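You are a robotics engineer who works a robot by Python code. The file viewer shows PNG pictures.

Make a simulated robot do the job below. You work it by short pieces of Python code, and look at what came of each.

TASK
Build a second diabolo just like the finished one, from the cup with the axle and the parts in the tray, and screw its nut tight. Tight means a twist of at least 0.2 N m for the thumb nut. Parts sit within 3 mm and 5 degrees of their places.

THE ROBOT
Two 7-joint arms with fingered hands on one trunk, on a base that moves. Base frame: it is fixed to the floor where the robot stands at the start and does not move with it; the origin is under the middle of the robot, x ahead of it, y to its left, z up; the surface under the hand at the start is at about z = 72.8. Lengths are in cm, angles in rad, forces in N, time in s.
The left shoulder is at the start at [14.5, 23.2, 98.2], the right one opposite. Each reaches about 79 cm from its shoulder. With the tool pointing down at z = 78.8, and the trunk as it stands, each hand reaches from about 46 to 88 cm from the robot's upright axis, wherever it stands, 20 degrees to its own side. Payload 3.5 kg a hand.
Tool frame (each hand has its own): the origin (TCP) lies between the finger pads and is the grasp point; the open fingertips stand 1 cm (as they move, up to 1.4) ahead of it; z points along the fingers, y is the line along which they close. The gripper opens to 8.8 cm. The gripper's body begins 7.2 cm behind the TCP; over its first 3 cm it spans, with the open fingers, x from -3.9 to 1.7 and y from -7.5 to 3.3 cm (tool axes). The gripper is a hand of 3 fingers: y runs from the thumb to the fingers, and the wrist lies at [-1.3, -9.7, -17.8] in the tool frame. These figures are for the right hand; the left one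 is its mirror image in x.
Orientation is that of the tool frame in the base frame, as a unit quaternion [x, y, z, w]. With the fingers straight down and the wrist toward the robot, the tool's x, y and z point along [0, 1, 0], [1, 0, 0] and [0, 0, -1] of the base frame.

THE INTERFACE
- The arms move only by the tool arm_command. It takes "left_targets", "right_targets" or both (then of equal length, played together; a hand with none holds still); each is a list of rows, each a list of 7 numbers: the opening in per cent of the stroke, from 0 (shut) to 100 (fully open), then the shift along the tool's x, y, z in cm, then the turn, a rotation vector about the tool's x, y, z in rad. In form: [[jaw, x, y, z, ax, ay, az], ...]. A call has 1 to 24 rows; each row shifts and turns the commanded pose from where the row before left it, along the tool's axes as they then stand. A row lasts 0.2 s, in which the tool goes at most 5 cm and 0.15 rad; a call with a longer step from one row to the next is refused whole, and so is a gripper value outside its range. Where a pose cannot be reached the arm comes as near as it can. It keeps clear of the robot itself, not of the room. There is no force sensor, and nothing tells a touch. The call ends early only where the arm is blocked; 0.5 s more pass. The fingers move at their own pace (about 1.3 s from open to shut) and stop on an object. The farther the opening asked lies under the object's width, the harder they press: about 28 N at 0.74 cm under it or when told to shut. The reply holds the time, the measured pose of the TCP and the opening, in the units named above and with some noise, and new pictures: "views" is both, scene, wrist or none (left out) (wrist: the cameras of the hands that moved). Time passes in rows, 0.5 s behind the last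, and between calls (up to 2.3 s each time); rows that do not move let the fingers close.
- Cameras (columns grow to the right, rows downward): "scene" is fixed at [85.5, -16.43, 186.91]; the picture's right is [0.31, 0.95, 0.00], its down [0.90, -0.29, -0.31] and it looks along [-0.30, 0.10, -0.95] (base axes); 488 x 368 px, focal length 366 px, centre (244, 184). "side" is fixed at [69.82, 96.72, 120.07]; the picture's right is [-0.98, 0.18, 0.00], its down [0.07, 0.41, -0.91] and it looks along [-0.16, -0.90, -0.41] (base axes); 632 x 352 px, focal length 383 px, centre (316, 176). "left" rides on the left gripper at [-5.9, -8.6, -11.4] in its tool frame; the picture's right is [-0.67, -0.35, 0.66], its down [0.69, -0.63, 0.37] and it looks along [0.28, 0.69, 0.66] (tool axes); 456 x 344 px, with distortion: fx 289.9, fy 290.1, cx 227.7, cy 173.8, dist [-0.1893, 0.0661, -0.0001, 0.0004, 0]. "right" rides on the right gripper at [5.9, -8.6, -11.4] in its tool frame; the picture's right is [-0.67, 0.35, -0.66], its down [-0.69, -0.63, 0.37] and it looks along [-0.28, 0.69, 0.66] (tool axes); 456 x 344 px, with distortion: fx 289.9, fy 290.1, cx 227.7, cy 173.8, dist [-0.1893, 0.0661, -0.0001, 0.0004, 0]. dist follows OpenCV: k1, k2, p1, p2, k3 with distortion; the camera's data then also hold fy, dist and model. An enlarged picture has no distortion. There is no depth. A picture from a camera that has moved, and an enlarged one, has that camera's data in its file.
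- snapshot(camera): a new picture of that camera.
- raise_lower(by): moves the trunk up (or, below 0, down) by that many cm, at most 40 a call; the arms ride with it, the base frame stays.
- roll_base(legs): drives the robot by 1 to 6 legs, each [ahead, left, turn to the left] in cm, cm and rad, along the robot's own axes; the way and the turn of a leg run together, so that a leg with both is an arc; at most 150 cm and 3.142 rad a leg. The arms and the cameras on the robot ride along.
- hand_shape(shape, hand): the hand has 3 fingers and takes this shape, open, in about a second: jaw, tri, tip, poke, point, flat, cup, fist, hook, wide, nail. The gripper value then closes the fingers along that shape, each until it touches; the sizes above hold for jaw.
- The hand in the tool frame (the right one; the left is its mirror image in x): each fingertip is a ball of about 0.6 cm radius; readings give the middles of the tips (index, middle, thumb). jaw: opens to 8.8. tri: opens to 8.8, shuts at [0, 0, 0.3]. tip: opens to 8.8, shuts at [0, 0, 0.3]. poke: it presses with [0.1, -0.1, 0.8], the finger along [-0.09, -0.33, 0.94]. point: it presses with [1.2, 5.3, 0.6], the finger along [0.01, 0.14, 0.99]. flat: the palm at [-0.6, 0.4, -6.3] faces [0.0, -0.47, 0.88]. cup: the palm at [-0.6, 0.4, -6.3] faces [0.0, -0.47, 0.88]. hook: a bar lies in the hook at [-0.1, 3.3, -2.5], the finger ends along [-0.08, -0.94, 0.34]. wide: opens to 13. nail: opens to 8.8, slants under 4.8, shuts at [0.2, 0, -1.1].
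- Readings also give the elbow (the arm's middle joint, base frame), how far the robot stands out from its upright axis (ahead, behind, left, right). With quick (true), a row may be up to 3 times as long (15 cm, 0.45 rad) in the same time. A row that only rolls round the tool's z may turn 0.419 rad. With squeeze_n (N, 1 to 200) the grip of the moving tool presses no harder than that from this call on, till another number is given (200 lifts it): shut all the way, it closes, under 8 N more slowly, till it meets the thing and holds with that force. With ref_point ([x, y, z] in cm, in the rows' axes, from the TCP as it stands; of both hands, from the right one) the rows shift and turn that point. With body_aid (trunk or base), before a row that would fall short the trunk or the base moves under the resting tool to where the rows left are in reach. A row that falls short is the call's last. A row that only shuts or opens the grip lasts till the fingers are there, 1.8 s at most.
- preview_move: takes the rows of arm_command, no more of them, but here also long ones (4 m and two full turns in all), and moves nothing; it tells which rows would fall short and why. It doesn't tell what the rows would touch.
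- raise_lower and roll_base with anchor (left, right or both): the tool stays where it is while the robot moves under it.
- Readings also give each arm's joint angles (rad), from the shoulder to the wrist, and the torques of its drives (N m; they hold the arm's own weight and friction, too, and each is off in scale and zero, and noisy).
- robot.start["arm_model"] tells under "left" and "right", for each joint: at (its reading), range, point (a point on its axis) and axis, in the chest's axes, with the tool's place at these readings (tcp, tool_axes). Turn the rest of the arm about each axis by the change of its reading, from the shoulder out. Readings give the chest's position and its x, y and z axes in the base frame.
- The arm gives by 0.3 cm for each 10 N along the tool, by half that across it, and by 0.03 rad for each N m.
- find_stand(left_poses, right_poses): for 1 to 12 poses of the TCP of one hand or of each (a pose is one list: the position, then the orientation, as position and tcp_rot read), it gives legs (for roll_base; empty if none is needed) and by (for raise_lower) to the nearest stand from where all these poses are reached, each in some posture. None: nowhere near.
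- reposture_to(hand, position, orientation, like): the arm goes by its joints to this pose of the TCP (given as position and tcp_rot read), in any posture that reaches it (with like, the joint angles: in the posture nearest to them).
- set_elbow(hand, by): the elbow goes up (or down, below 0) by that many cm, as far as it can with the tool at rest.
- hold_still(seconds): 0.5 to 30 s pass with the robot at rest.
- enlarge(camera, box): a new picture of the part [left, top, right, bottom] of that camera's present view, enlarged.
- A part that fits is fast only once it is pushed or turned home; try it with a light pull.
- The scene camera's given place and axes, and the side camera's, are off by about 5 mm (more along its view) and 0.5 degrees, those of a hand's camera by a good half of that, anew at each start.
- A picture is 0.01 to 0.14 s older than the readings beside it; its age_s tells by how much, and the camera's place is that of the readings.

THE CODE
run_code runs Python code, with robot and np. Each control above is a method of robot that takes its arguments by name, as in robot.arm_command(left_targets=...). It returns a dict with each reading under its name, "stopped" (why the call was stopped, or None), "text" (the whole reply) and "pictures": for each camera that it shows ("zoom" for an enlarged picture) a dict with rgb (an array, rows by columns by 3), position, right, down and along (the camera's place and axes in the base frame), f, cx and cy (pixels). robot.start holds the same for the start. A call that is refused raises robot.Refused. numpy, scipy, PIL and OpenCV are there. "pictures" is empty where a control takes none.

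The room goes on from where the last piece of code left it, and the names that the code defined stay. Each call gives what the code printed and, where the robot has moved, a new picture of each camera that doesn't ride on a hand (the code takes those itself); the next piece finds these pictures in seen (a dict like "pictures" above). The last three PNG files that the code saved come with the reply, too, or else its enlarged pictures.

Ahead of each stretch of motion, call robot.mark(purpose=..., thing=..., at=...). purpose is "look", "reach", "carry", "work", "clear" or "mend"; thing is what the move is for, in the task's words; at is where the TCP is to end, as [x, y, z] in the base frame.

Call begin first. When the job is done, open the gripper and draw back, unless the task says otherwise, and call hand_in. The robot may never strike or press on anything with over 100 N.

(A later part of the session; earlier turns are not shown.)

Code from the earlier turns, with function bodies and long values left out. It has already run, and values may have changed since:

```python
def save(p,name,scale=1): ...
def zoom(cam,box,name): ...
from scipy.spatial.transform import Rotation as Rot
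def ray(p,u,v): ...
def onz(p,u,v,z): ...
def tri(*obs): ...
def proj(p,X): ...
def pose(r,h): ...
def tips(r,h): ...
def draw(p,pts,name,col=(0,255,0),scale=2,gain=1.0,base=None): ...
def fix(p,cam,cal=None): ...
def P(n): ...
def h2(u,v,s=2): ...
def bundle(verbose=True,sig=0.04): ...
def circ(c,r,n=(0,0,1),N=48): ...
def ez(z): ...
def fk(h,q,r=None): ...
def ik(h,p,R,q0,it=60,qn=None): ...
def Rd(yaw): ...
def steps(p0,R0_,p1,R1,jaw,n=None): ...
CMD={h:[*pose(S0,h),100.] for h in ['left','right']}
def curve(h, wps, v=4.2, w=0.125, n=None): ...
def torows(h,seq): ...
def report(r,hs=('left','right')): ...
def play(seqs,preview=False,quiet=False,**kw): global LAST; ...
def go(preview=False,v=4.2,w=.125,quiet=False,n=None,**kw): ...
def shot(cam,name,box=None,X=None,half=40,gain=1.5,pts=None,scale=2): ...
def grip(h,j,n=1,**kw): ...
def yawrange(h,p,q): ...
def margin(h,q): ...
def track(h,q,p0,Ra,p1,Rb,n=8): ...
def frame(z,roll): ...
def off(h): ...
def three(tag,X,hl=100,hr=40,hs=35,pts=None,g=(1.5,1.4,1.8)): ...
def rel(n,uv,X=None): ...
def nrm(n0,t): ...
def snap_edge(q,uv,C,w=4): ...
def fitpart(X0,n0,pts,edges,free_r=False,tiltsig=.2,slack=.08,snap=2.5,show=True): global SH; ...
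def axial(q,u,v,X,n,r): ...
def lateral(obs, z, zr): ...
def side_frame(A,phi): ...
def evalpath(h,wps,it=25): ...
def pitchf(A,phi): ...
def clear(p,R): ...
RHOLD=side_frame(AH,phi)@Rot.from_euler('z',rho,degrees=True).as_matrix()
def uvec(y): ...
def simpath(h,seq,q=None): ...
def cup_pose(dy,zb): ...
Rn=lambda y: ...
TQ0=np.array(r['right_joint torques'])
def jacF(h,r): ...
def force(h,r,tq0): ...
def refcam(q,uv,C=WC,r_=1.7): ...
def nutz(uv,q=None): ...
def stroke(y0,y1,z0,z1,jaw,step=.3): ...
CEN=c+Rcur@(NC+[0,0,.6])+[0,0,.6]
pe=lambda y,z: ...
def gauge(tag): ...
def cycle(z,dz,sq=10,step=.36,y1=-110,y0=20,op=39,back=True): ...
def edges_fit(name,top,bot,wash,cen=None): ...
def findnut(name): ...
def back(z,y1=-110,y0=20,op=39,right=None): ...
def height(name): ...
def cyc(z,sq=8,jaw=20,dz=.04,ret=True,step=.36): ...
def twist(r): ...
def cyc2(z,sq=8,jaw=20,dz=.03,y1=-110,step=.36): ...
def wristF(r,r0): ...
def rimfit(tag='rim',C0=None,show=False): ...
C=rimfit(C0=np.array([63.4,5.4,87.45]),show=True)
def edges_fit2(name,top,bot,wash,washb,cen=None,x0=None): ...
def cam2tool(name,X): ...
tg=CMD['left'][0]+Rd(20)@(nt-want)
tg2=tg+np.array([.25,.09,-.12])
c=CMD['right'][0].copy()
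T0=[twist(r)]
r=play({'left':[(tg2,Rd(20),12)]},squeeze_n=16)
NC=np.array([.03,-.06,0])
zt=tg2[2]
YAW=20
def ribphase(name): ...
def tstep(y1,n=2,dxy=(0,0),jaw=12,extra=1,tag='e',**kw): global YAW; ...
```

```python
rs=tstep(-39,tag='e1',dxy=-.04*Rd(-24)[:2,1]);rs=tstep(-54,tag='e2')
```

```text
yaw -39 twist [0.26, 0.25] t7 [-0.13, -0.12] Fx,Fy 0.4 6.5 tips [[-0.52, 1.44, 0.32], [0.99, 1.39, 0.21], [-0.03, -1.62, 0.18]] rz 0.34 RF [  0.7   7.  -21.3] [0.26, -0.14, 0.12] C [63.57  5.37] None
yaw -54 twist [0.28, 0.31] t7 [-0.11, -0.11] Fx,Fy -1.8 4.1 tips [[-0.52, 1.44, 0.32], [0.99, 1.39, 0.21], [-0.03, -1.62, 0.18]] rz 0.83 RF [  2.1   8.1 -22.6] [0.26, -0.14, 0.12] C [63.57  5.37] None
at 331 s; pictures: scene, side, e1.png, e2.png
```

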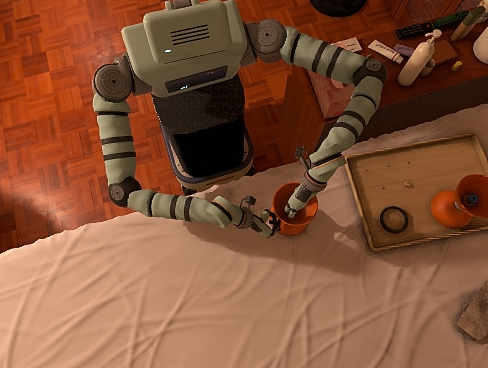

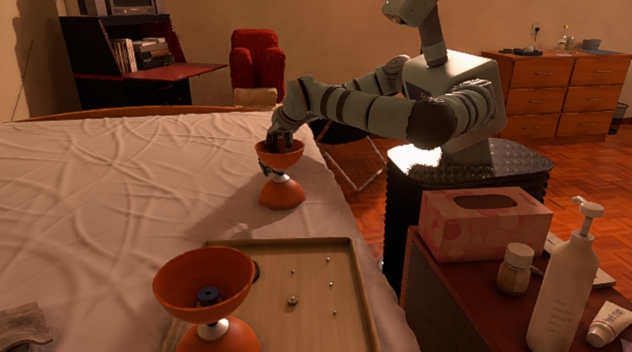

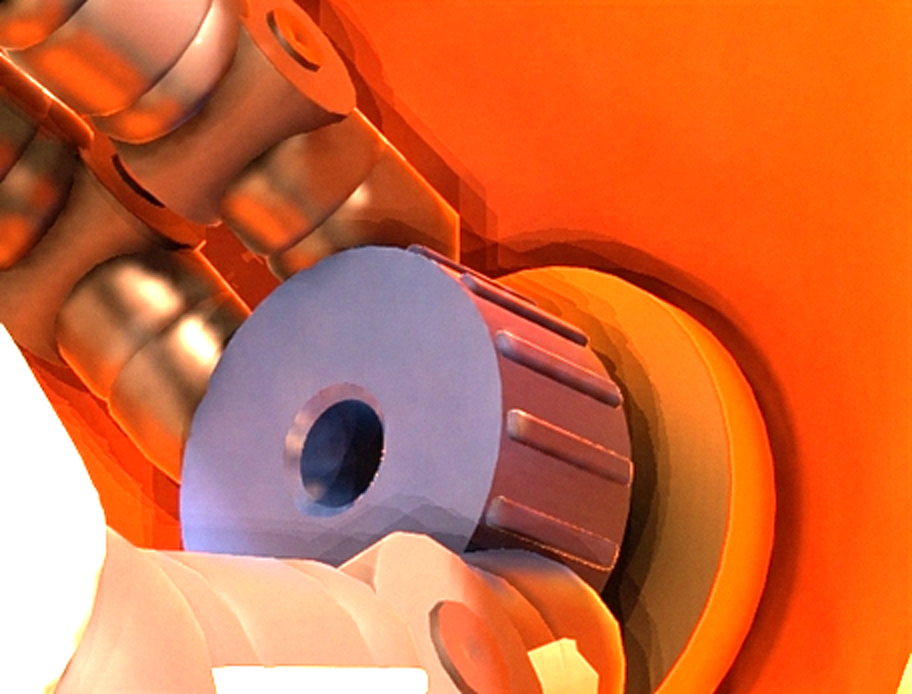

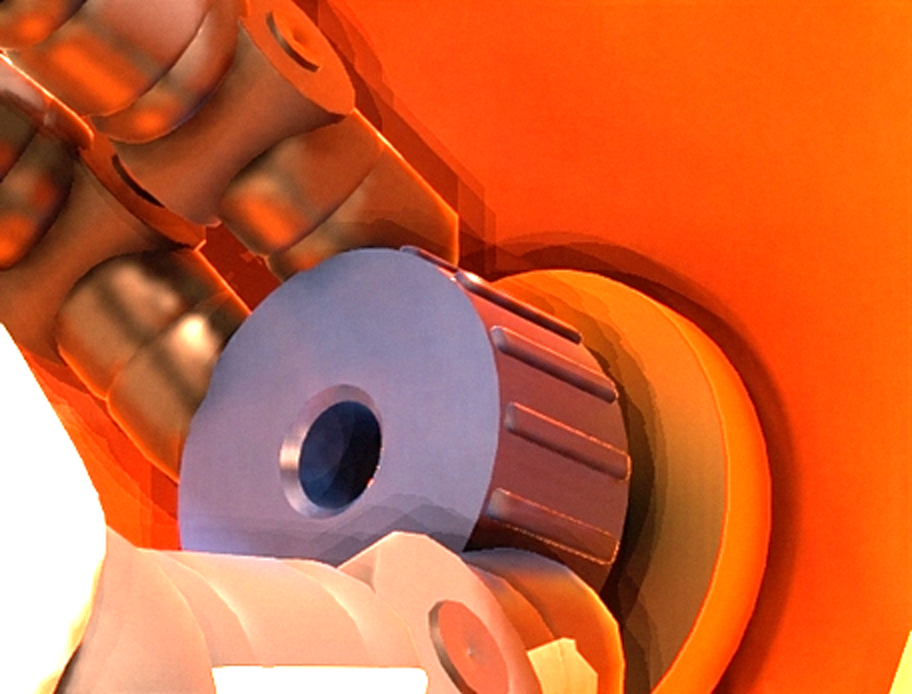

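```python
rs=tstep(-71,tag='e1');rs=tstep(-88,tag='e2')
```

```text
yaw -71 twist [0.25, 0.2] t7 [-0.27, -0.28] Fx,Fy 5.1 3.7 tips [[-0.45, 1.49, 0.37], [0.99, 1.39, 0.21], [-0.03, -1.69, 0.21]] rz 0.45 RF [  0.2   6.7 -21.5] [0.26, -0.14, 0.12] C [63.57  5.38] None
yaw -88 twist [0.3, 0.33] t7 [0.03, 0.06] Fx,Fy -6.9 4.9 tips [[-0.5, 1.56, 0.28], [0.91, 1.35, 0.23], [0.56, -1.6, 0.25]] rz 0.52 RF [  2.2   5.8 -22.1] [0.26, -0.14, 0.12] C [63.57  5.38] None
at 333 s; pictures: scene, side, e1.png, e2.png
```

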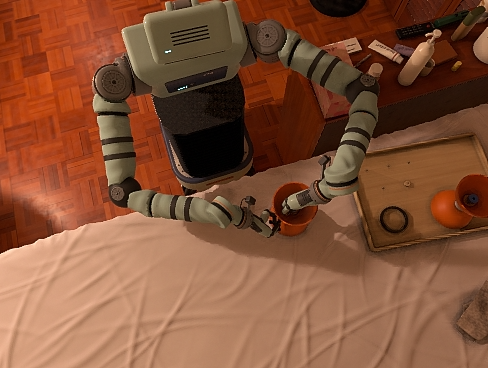

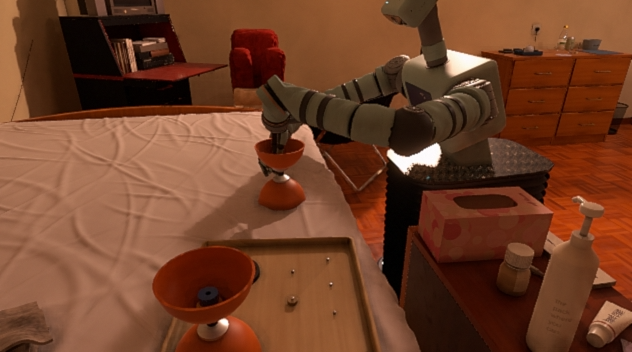

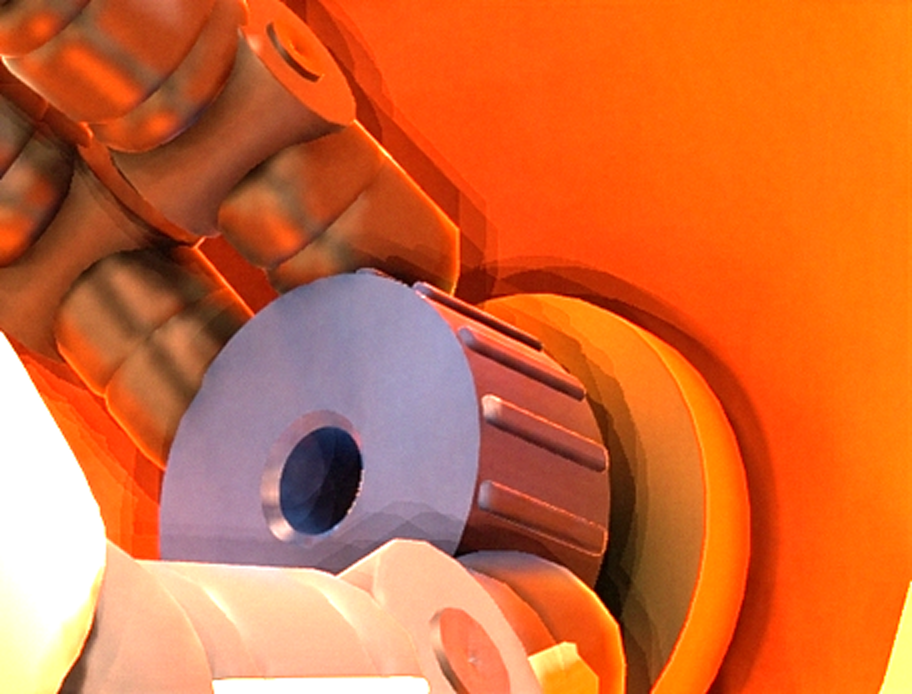

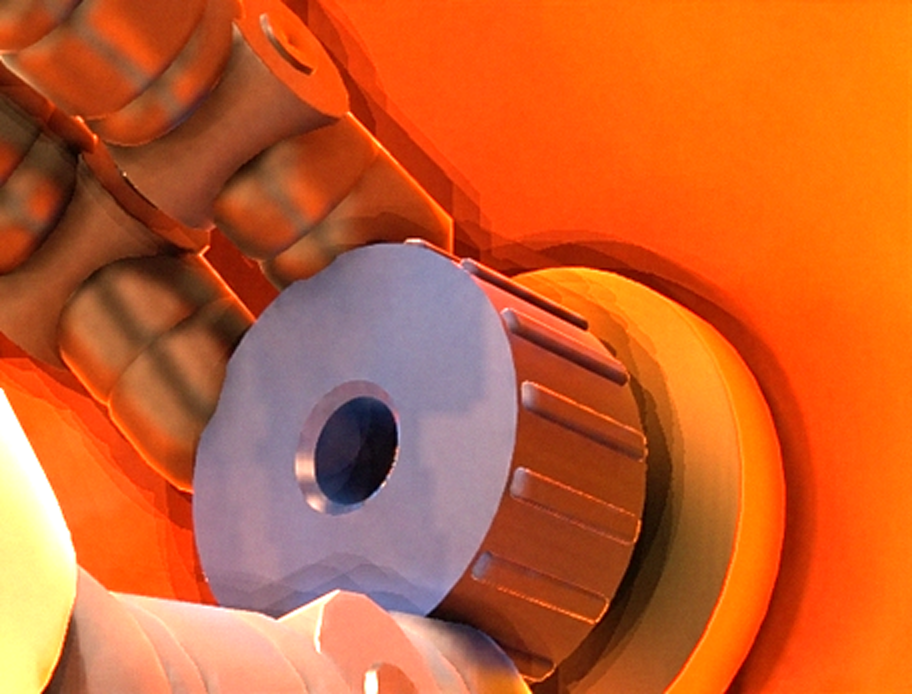

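```python
def summ(rs):
    M=np.mean([wristF(x,x)[0] for x in rs],0);return 'twist',np.round([twist(x) for x in rs],2),'t7',[x['left_joint torques'][6] for x in rs],'M',M.round(2)
r=play({'left':[(CMD['left'][0],CMD['left'][1],39)]},quiet=True);rs=[r,robot.hold_still(seconds=.5)];print('open -88',summ(rs))
shot('left','e1',box=[190,170,290,250],gain=3)
r=play({'left':stroke(-88,0,zt,zt,39,.36)});rs=[r,robot.hold_still(seconds=.5)];print('open 0',summ(rs));YAW=0
print(rimfit(C0=np.r_[C,87.45]),force('right',r,TQ0))
shot('left','s',box=[190,170,290,250],gain=3);
```

```text
open -88 ('twist', array([0.11, 0.03]), 't7', [-0.04, 0.03], 'M', array([-0.61, -0.1 ,  0.08]))
t 337.3 stopped None
left [63.69  5.34 83.9 ] err [-0.007  0.047  0.004] rot [-0.08 -0.24  0.4 ] gap 3.49 tips [[-0.51, 2.24, 0.31], [1.04, 2.32, 0.3], [-0.03, -2.42, 0.28]] elbow [40.7, 32.21, 103.81] q [1.902, 1.211, -1.367, 1.983, 1.545, -1.513, 1.761] tq [10.9, 1.97, 4.08, -0.74, -0.26, 0.08, -0.01]
open 0 ('twist', array([0.06, 0.13]), 't7', [-0.01, -0.04], 'M', array([-0.39, -0.16,  0.16]))
[63.571  5.383] [  1.737   6.995 -22.21 ]
at 338 s; pictures: scene, side, e1.png, s.png
```

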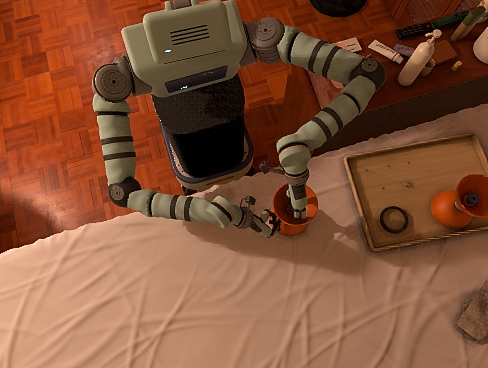

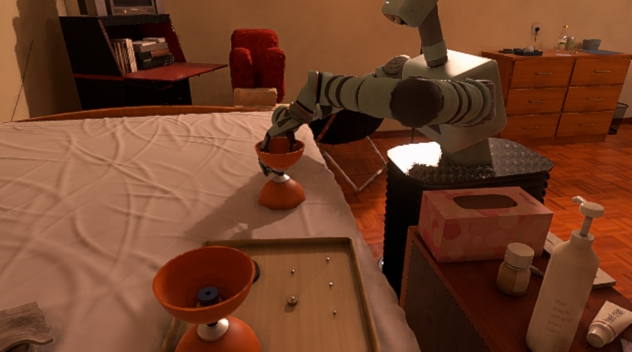

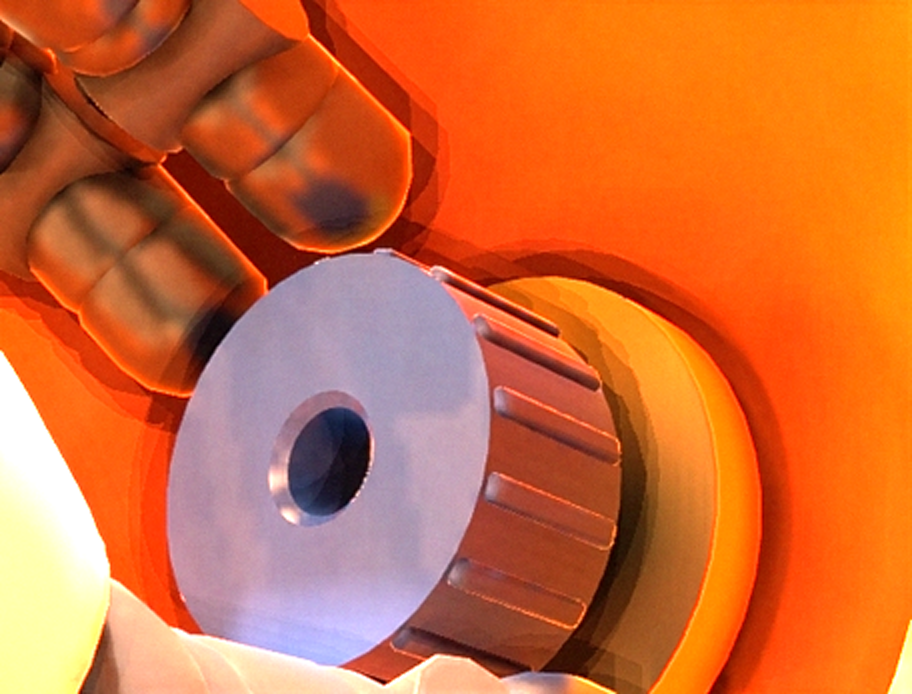

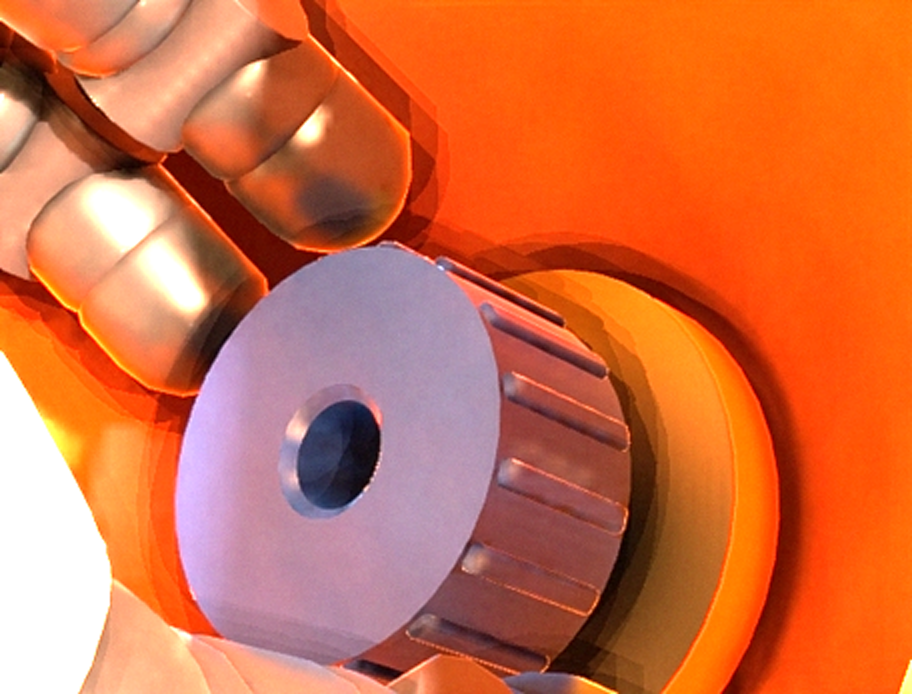

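```python
r=play({'left':[(CMD['left'][0],CMD['left'][1],8)]},squeeze_n=27);print(summ([r]),rimfit(C0=np.r_[C,87.45]))
shot('left','s',box=[190,170,290,250],gain=3)
rs=tstep(-15,tag='e1',jaw=8);rs=tstep(-30,tag='e2',jaw=8)
```

```text
t 339.1 stopped None
left [63.55  5.3  83.93] err [-0.147  0.007  0.034] rot [-0.08 -0.08  0.16] gap 1.88 tips [[-0.31, 1.43, 0.17], [0.96, 1.4, 0.23], [-0.09, -1.59, 0.24]] elbow [40.56, 31.82, 104.11] q [1.902, 1.21, -1.367, 1.983, 1.546, -1.513, 1.759] tq [10.95, 4.05, 4.7, -2.28, -1.4, -0.34, 0.03]
('twist', array([0.04]), 't7', [0.03], 'M', array([-1.49,  0.09, -0.1 ])) [63.572  5.386]
yaw -15 twist [0.18, 0.2] t7 [-0.08, -0.07] Fx,Fy 1.1 8.6 tips [[-0.8, 1.29, 0.23], [0.95, 1.29, 0.22], [-0.2, -1.64, 0.23]] rz 0.78 RF [  2.5   7.4 -21.9] [0.26, -0.14, 0.12] C [63.57  5.39] None
yaw -30 twist [0.31, 0.11] t7 [-0.29, -0.19] Fx,Fy 5.1 6.7 tips [[-0.58, 1.07, 0.22], [0.93, 1.57, 0.3], [0.08, -1.38, 0.26]] rz 0.67 RF [  1.    5.6 -21.9] [0.26, -0.14, 0.12] C [63.91  5.72] None
at 342 s; pictures: scene, side, s.png, e1.png, e2.png
```

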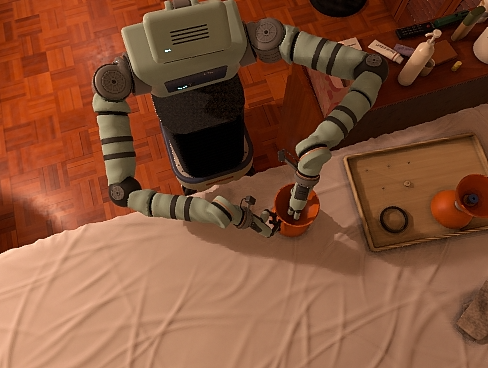

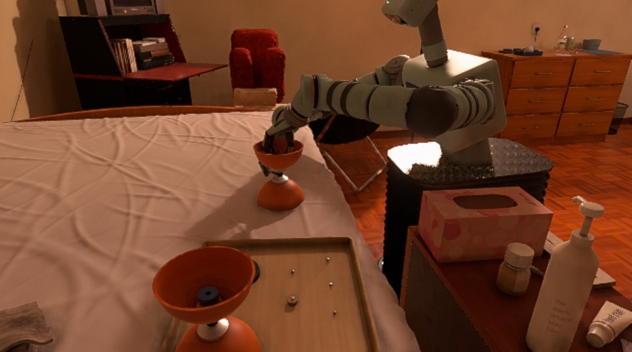

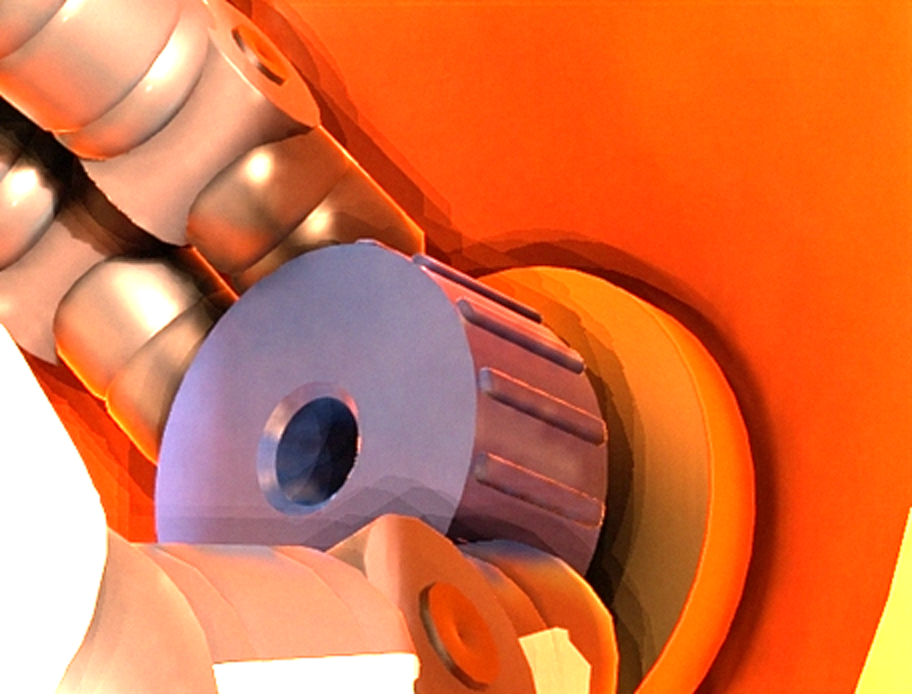

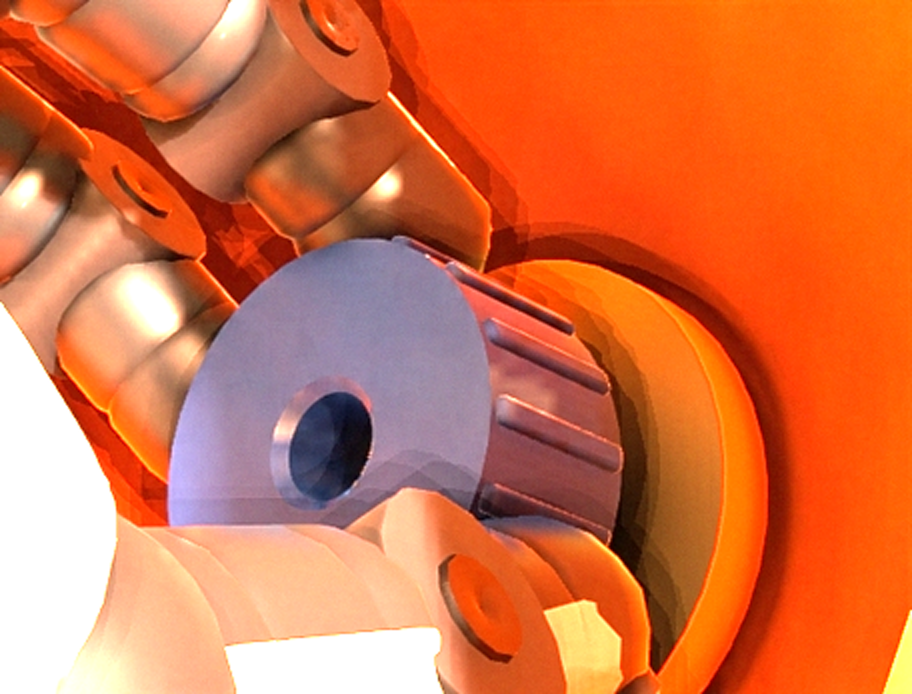

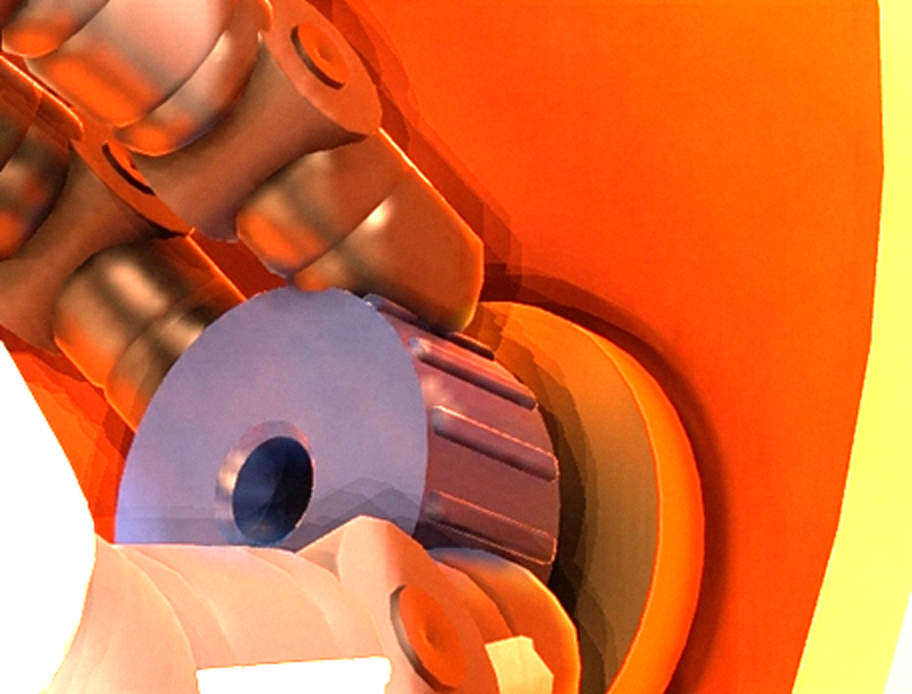

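```python
r=play({'left':[(CMD['left'][0],CMD['left'][1],38)]});print(summ([r]),force('right',r,TQ0))
C=rimfit(C0=np.r_[63.7,5.5,87.45]);print(C)
shot('left','s',box=[190,170,290,250],gain=3);
```

```text
t 343.3 stopped None
left [63.67  5.43 83.91] err [-0.004  0.163  0.014] rot [0.1  0.06 0.26] gap 3.44 tips [[-0.56, 2.32, 0.26], [0.94, 2.28, 0.32], [0.03, -2.39, 0.21]] elbow [38.56, 34.56, 102.55] q [1.794, 1.29, -1.265, 1.915, 1.663, -1.159, 0.942] tq [10.71, 2.95, 4.0, -0.54, -0.08, 0.41, 0.03]
('twist', array([0.04]), 't7', [0.03], 'M', array([-0.49, -0.19,  0.1 ])) [ -1.174   5.614 -20.841]
[63.911  5.734]
at 343 s; pictures: scene, side, s.png
```

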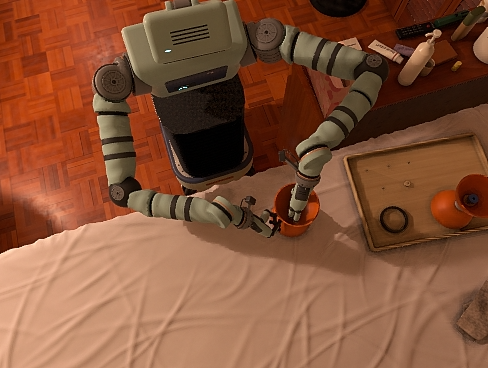

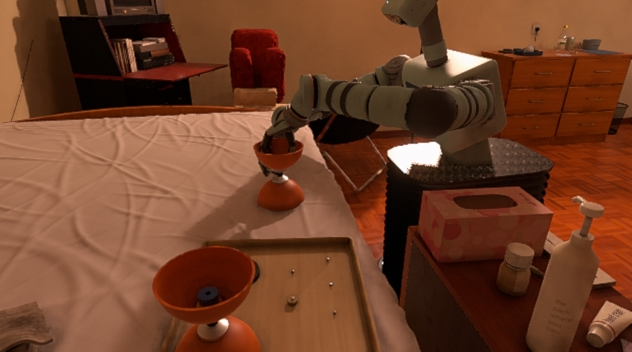

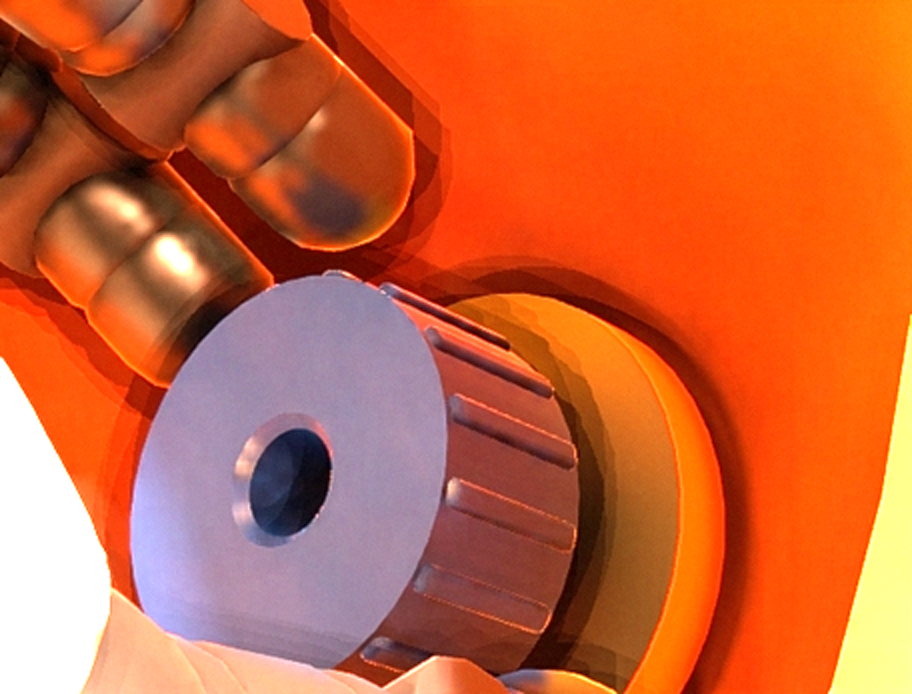

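```python
CEN[:2]+=C-np.array([63.571,5.383])+np.array([.0,.03])
c=CMD['right'][0].copy()
sl=stroke(-30,12,zt,zt,38,.3);sl=[(p+(CMD['left'][0]-pe(-30,zt))*max(0,1-(i+1)/2),R,j) for i,(p,R,j) in enumerate(sl)]
r=play({'left':sl,'right':[(c+[.0,.05,-.06],RHOLD,100)]});YAW=12;print(summ([r]),force('right',r,TQ0))
C=rimfit(C0=np.r_[C,87.45]);print(C)
shot('left','s',box=[190,170,290,250],gain=3);
```

```text
Traceback (most recent call last):
  File "code155", line 4, in <module>
    r=play({'left':sl,'right':[(c+[.0,.05,-.06],RHOLD,100)]});YAW=12;print(summ([r]),force('right',r,TQ0))
  File "code10", line 35, in play
    r=robot.arm_command(**{h+'_targets':torows(h,s[i:i+24]) for h,s in seqs.items()},**kw);LAST=r
Refused: row 2 steps farther than a row can; nothing moved
at 343 s; pictures: scene, side
```

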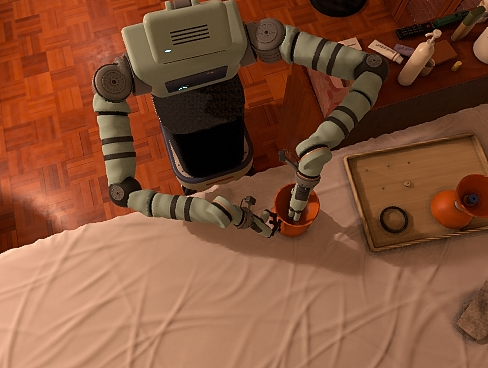

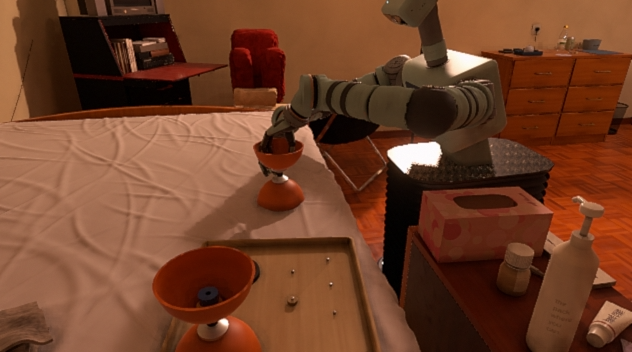

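```python
sl=[(pe(-23,zt),Rd(-23),38)]+stroke(-23,12,zt,zt,38,.3)
r=play({'left':sl,'right':[(c+[.0,.05,-.06],RHOLD,100)]});YAW=12;print(summ([r]),force('right',r,TQ0))
C=rimfit(C0=np.r_[C,87.45]);print(C)
shot('left','s',box=[190,170,290,250],gain=3);
```

```text
t 344.7 stopped None
left [64.06  5.72 83.89] err [ 0.017  0.034 -0.006] rot [ 0.25 -0.06  0.09] gap 3.45 tips [[-0.56, 2.32, 0.26], [0.94, 2.28, 0.32], [0.01, -2.33, 0.11]] elbow [41.1, 30.67, 104.78] q [1.965, 1.162, -1.433, 1.955, 1.6, -1.662, 2.025] tq [11.24, 2.2, 3.53, -0.91, -0.32, 0.06, 0.01]
right [64.33  2.03 77.89] err [-0.052 -0.385  0.82 ] rot [ 0.53 -0.51  0.08] gap 0.01 tips [[0.09, 0.17, 0.31], [-0.79, -0.29, -4.01], [0.59, -0.12, -3.46]] elbow [44.55, -39.27, 85.79] q [1.436, 0.552, -0.965, 1.48, -2.178, 0.824, -1.843] tq [4.58, 0.23, -3.95, -0.52, -0.32, 2.26, -0.54]
('twist', array([0.05]), 't7', [0.01], 'M', array([-0.34, -0.19,  0.13])) [ -1.342   6.956 -22.663]
[63.911  5.738]
at 345 s; pictures: scene, side, s.png
```

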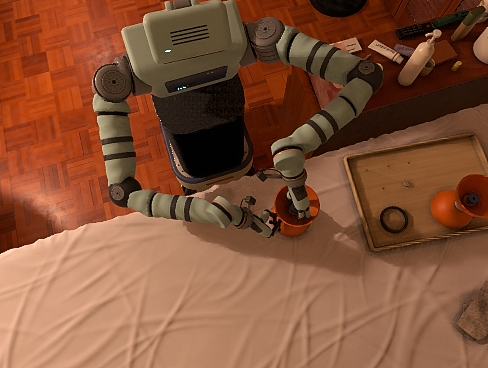

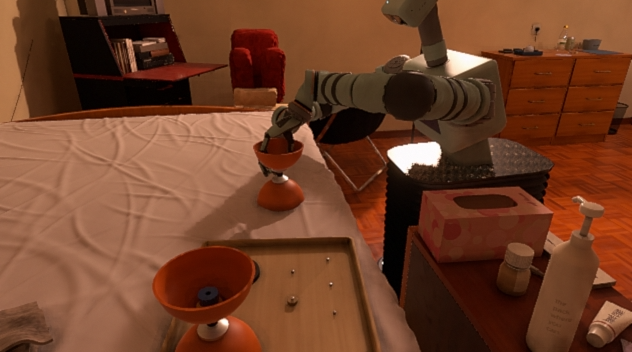

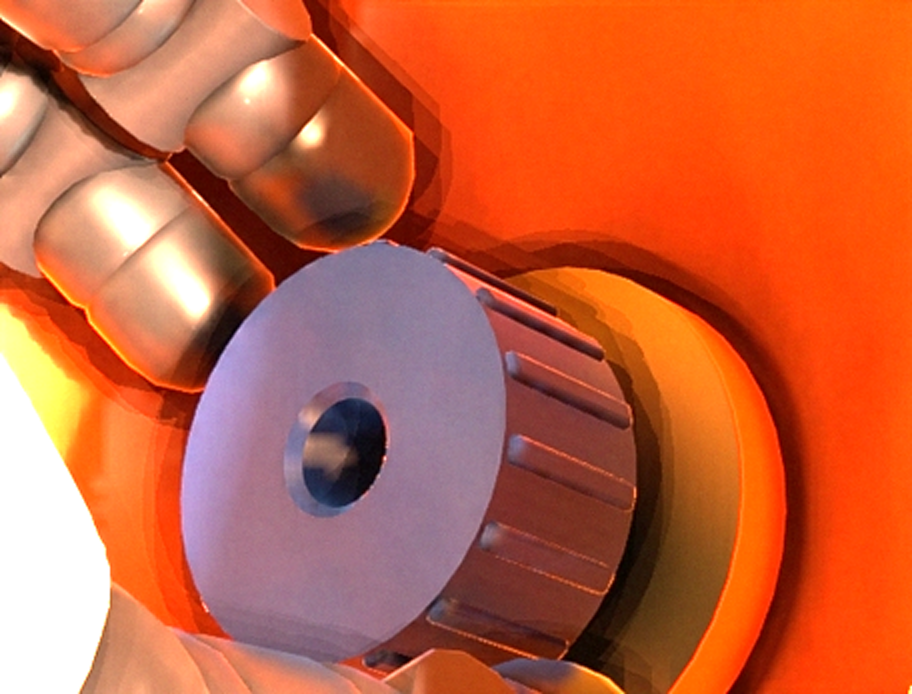

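```python
CEN[:2]+=.12*Rd(12)[:2,0];NC=np.array([-.03,-.04,0]);p_=CMD['left'][0]+.12*Rd(12)[:,0];CEN[:2]=(p_+Rd(12)@NC)[:2]
r=play({'left':[(p_,Rd(12),38)]},quiet=True)
r=play({'left':[(p_,Rd(12),12)]},squeeze_n=20);print(summ([r]))
M0=np.array([-.42,-.16,.13])
def Fxy(r):
    M=wristF(r,r)[0]-M0;return np.array([M[1]/.18,-M[0]/.18])
def fstep(dy,tag='e',des=(-2.,1.5),extra=1):
    global YAW,FL
    d=np.clip(-.025*(FL-np.array(des)),-.12,.12);dxy=(Rd(YAW)[:2,:2]@d);y0=YAW;c0=CEN[:2].copy();seq=[];n=max(1,int(np.ceil(abs(dy)/6)))
    for k in range(1,n+1):
        y=y0+dy*k/n;CEN[:2]=c0+dxy*k/n;seq.append((pe(y,zt),Rd(y),12))
    r=play({'left':seq},quiet=True);YAW=y0+dy;rs=[r]+[robot.hold_still(seconds=.5) for k in range(extra)]
    FL=np.mean([Fxy(x) for x in rs],0);Cn=rimfit(C0=np.r_[C,87.45])
    print('yaw',YAW,'shift',d.round(2),'twist',[round(twist(x),2) for x in rs],'t7',[x['left_joint torques'][6] for x in rs],'F',FL.round(1),'tips',[t[:2] for t in rs[-1]['left_fingertips']],'rtip',r['right_fingertips'][0],'dC',(Cn-C).round(2))
    shot('left',tag,box=[190,170,290,250],gain=3);return np.linalg.norm(Cn-C)<.12
FL=Fxy(r);print(FL)
shot('left','s',box=[190,170,290,250],gain=3)
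if fstep(-6,'e1',extra=0): fstep(-10,'e2')
```

```text
t 346.2 stopped None
left [63.87  5.88 83.82] err [-0.148  0.076 -0.076] rot [ 0.32  0.03 -0.07] gap 2.06 tips [[-0.43, 1.66, 0.3], [1.03, 1.25, 0.23], [0.16, -1.6, 0.24]] elbow [40.93, 30.36, 104.55] q [1.962, 1.164, -1.433, 1.958, 1.599, -1.658, 2.021] tq [11.91, 2.52, 4.58, -2.24, -1.44, -0.18, 0.05]
('twist', array([0.13]), 't7', [0.05], 'M', array([-1.5 , -0.4 ,  0.23]))
[-1.32   6.001]
yaw 6 shift [-0.02 -0.11] twist [0.1] t7 [0.08] F [-2.2  4. ] tips [[-0.32, 1.58], [1.03, 1.25], [-0.13, -1.68]] rtip [0.09, 0.17, 0.31] dC [ 0. -0.]
yaw -4 shift [ 0.   -0.06] twist [-0.03, 0.18] t7 [0.14, -0.01] F [-1.6  2.3] tips [[-0.45, 1.62], [1.03, 1.25], [-0.31, -1.52]] rtip [0.15, 0.06, 0.35] dC [0. 0.]
at 348 s; pictures: scene, side, s.png, e1.png, e2.png
```

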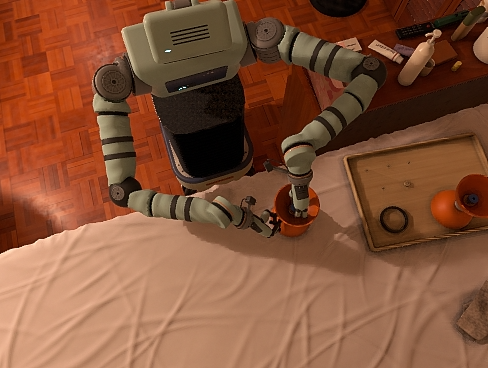

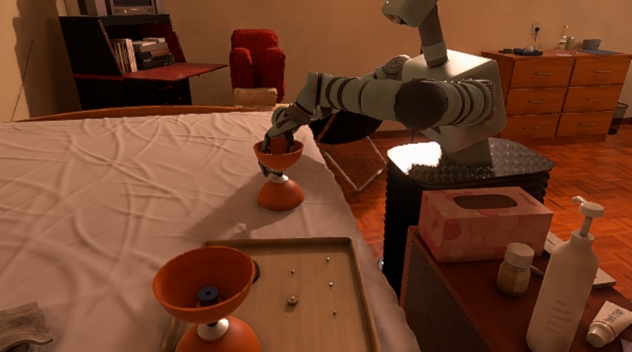

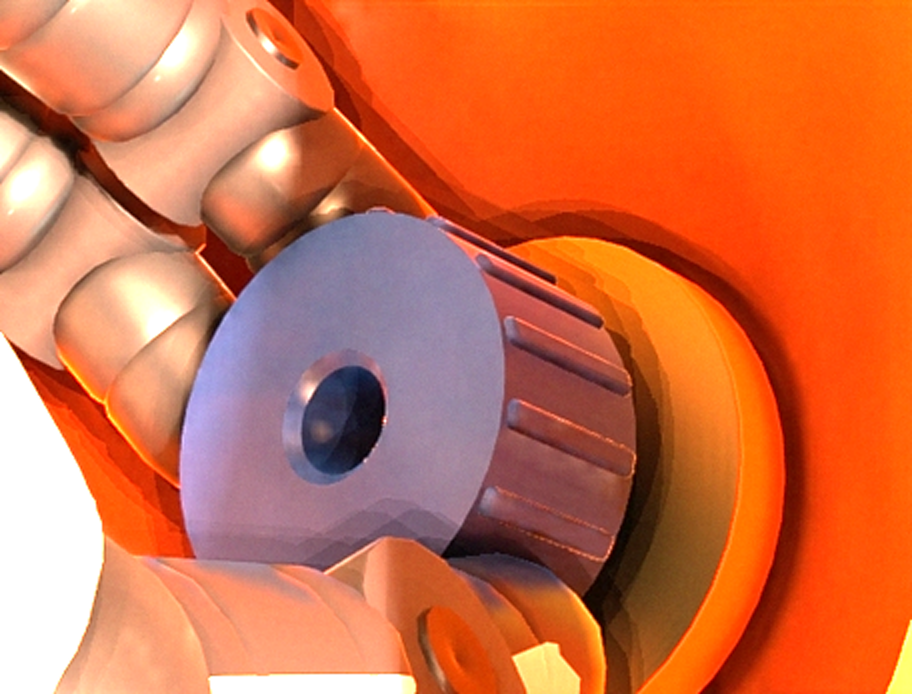

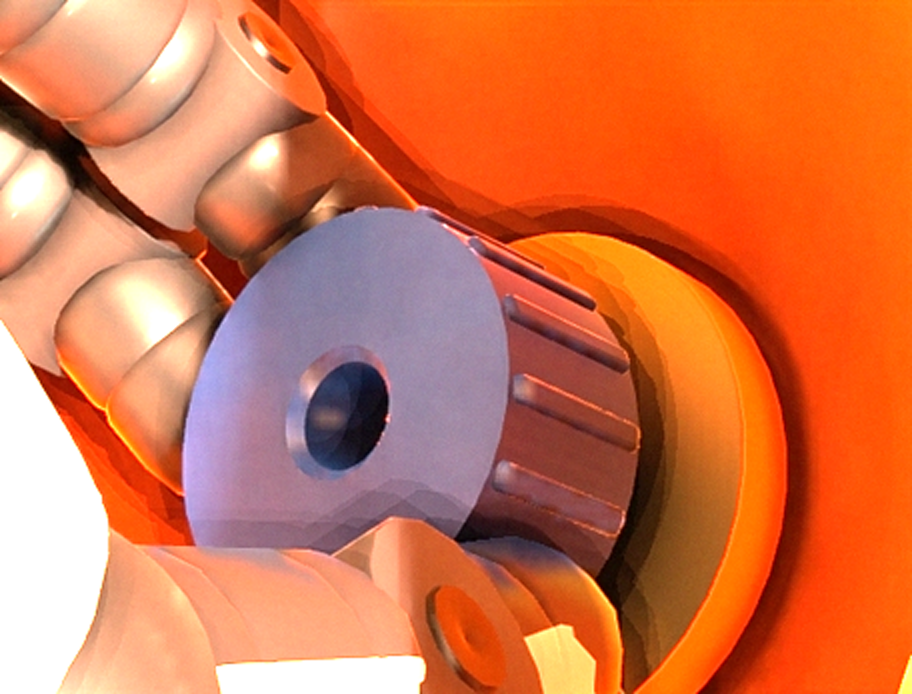

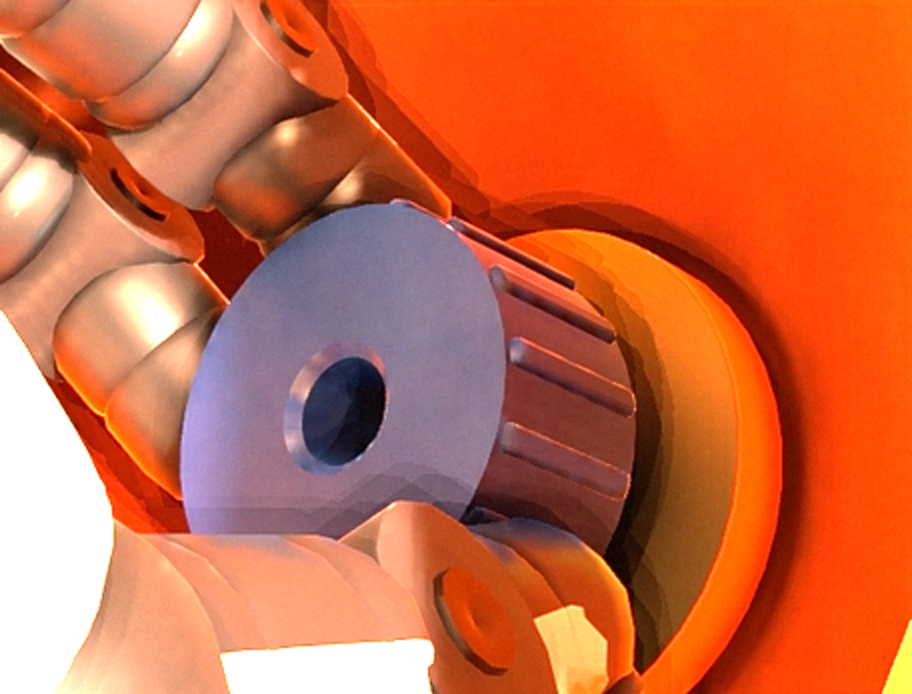

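```python
if fstep(-8,'e1',des=(-3,1.5)): fstep(-8,'e2',des=(-3,1.5))
```

```text
yaw -12 shift [-0.03 -0.02] twist [0.09, 0.27] t7 [0.11, 0.05] F [-5.3  0.3] tips [[-0.45, 1.62], [1.03, 1.22], [0.2, -1.55]] rtip [0.15, 0.06, 0.35] dC [ 0. -0.]
yaw -20 shift [0.06 0.03] twist [0.37, 0.33] t7 [-0.02, -0.01] F [-6.1  1.9] tips [[-0.58, 1.73], [0.98, 1.1], [0.1, -1.47]] rtip [0.15, 0.06, 0.35] dC [ 0.01 -0.  ]
at 351 s; pictures: scene, side, e1.png, e2.png
```

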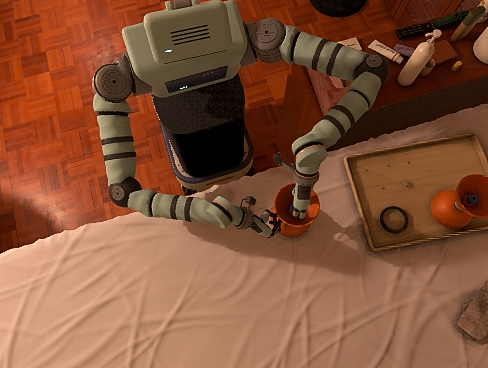

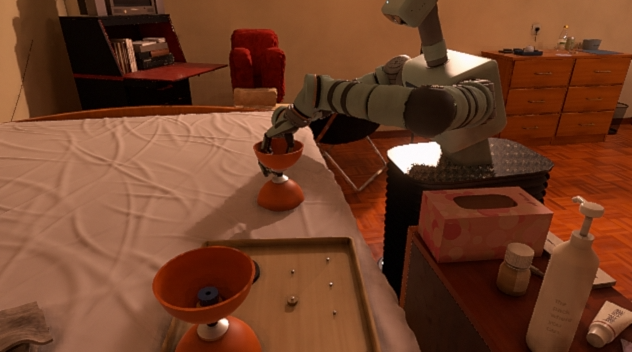

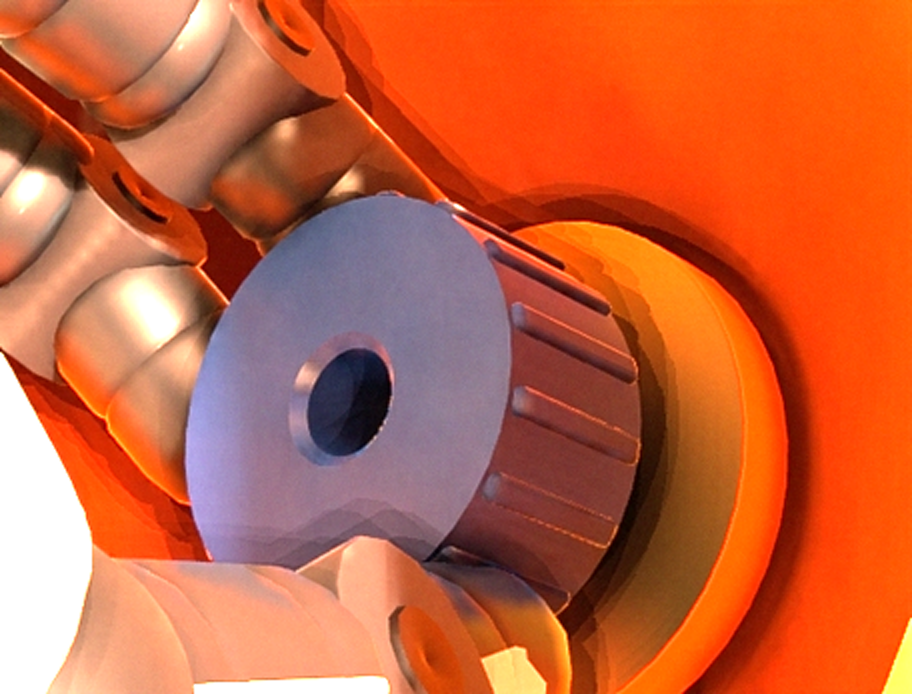

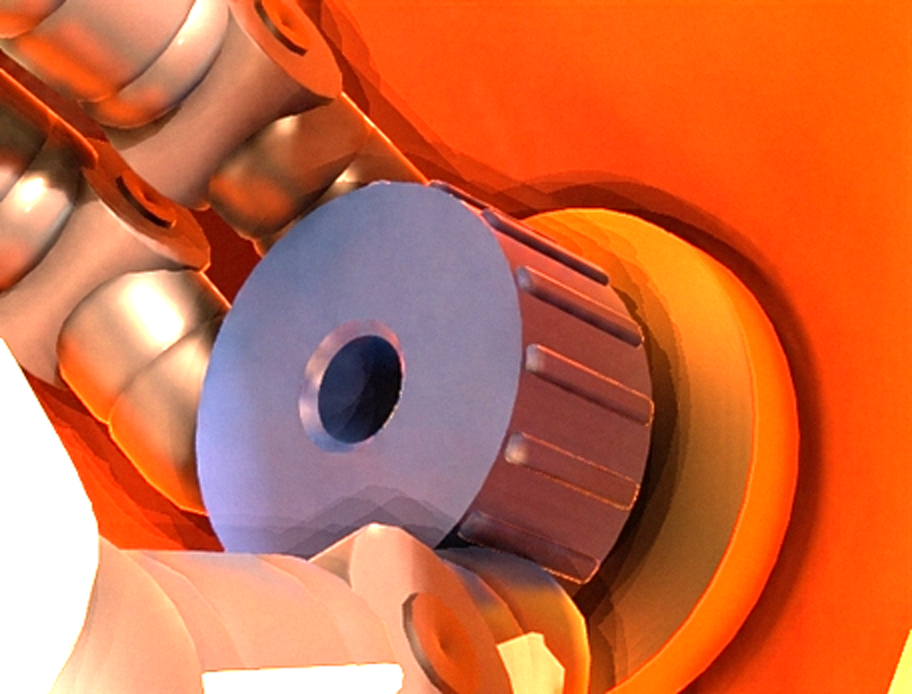

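```python
if fstep(-8,'e1',des=(-5.5,2.)): fstep(-8,'e2',des=(-5.5,2.))
```

```text
yaw -28 shift [0.02 0.  ] twist [0.27, 0.31] t7 [0.18, 0.16] F [-11.5  -1.6] tips [[-0.27, 1.61], [0.87, 1.02], [0.35, -1.35]] rtip [0.15, 0.06, 0.35] dC [-0.03 -0.01]
yaw -36 shift [0.12 0.09] twist [0.38, 0.31] t7 [0.13, 0.18] F [-11.8   0.4] tips [[-0.27, 1.61], [0.91, 0.91], [0.09, -1.33]] rtip [0.18, -0.06, 0.27] dC [-0.05 -0.01]
at 354 s; pictures: scene, side, e1.png, e2.png
```

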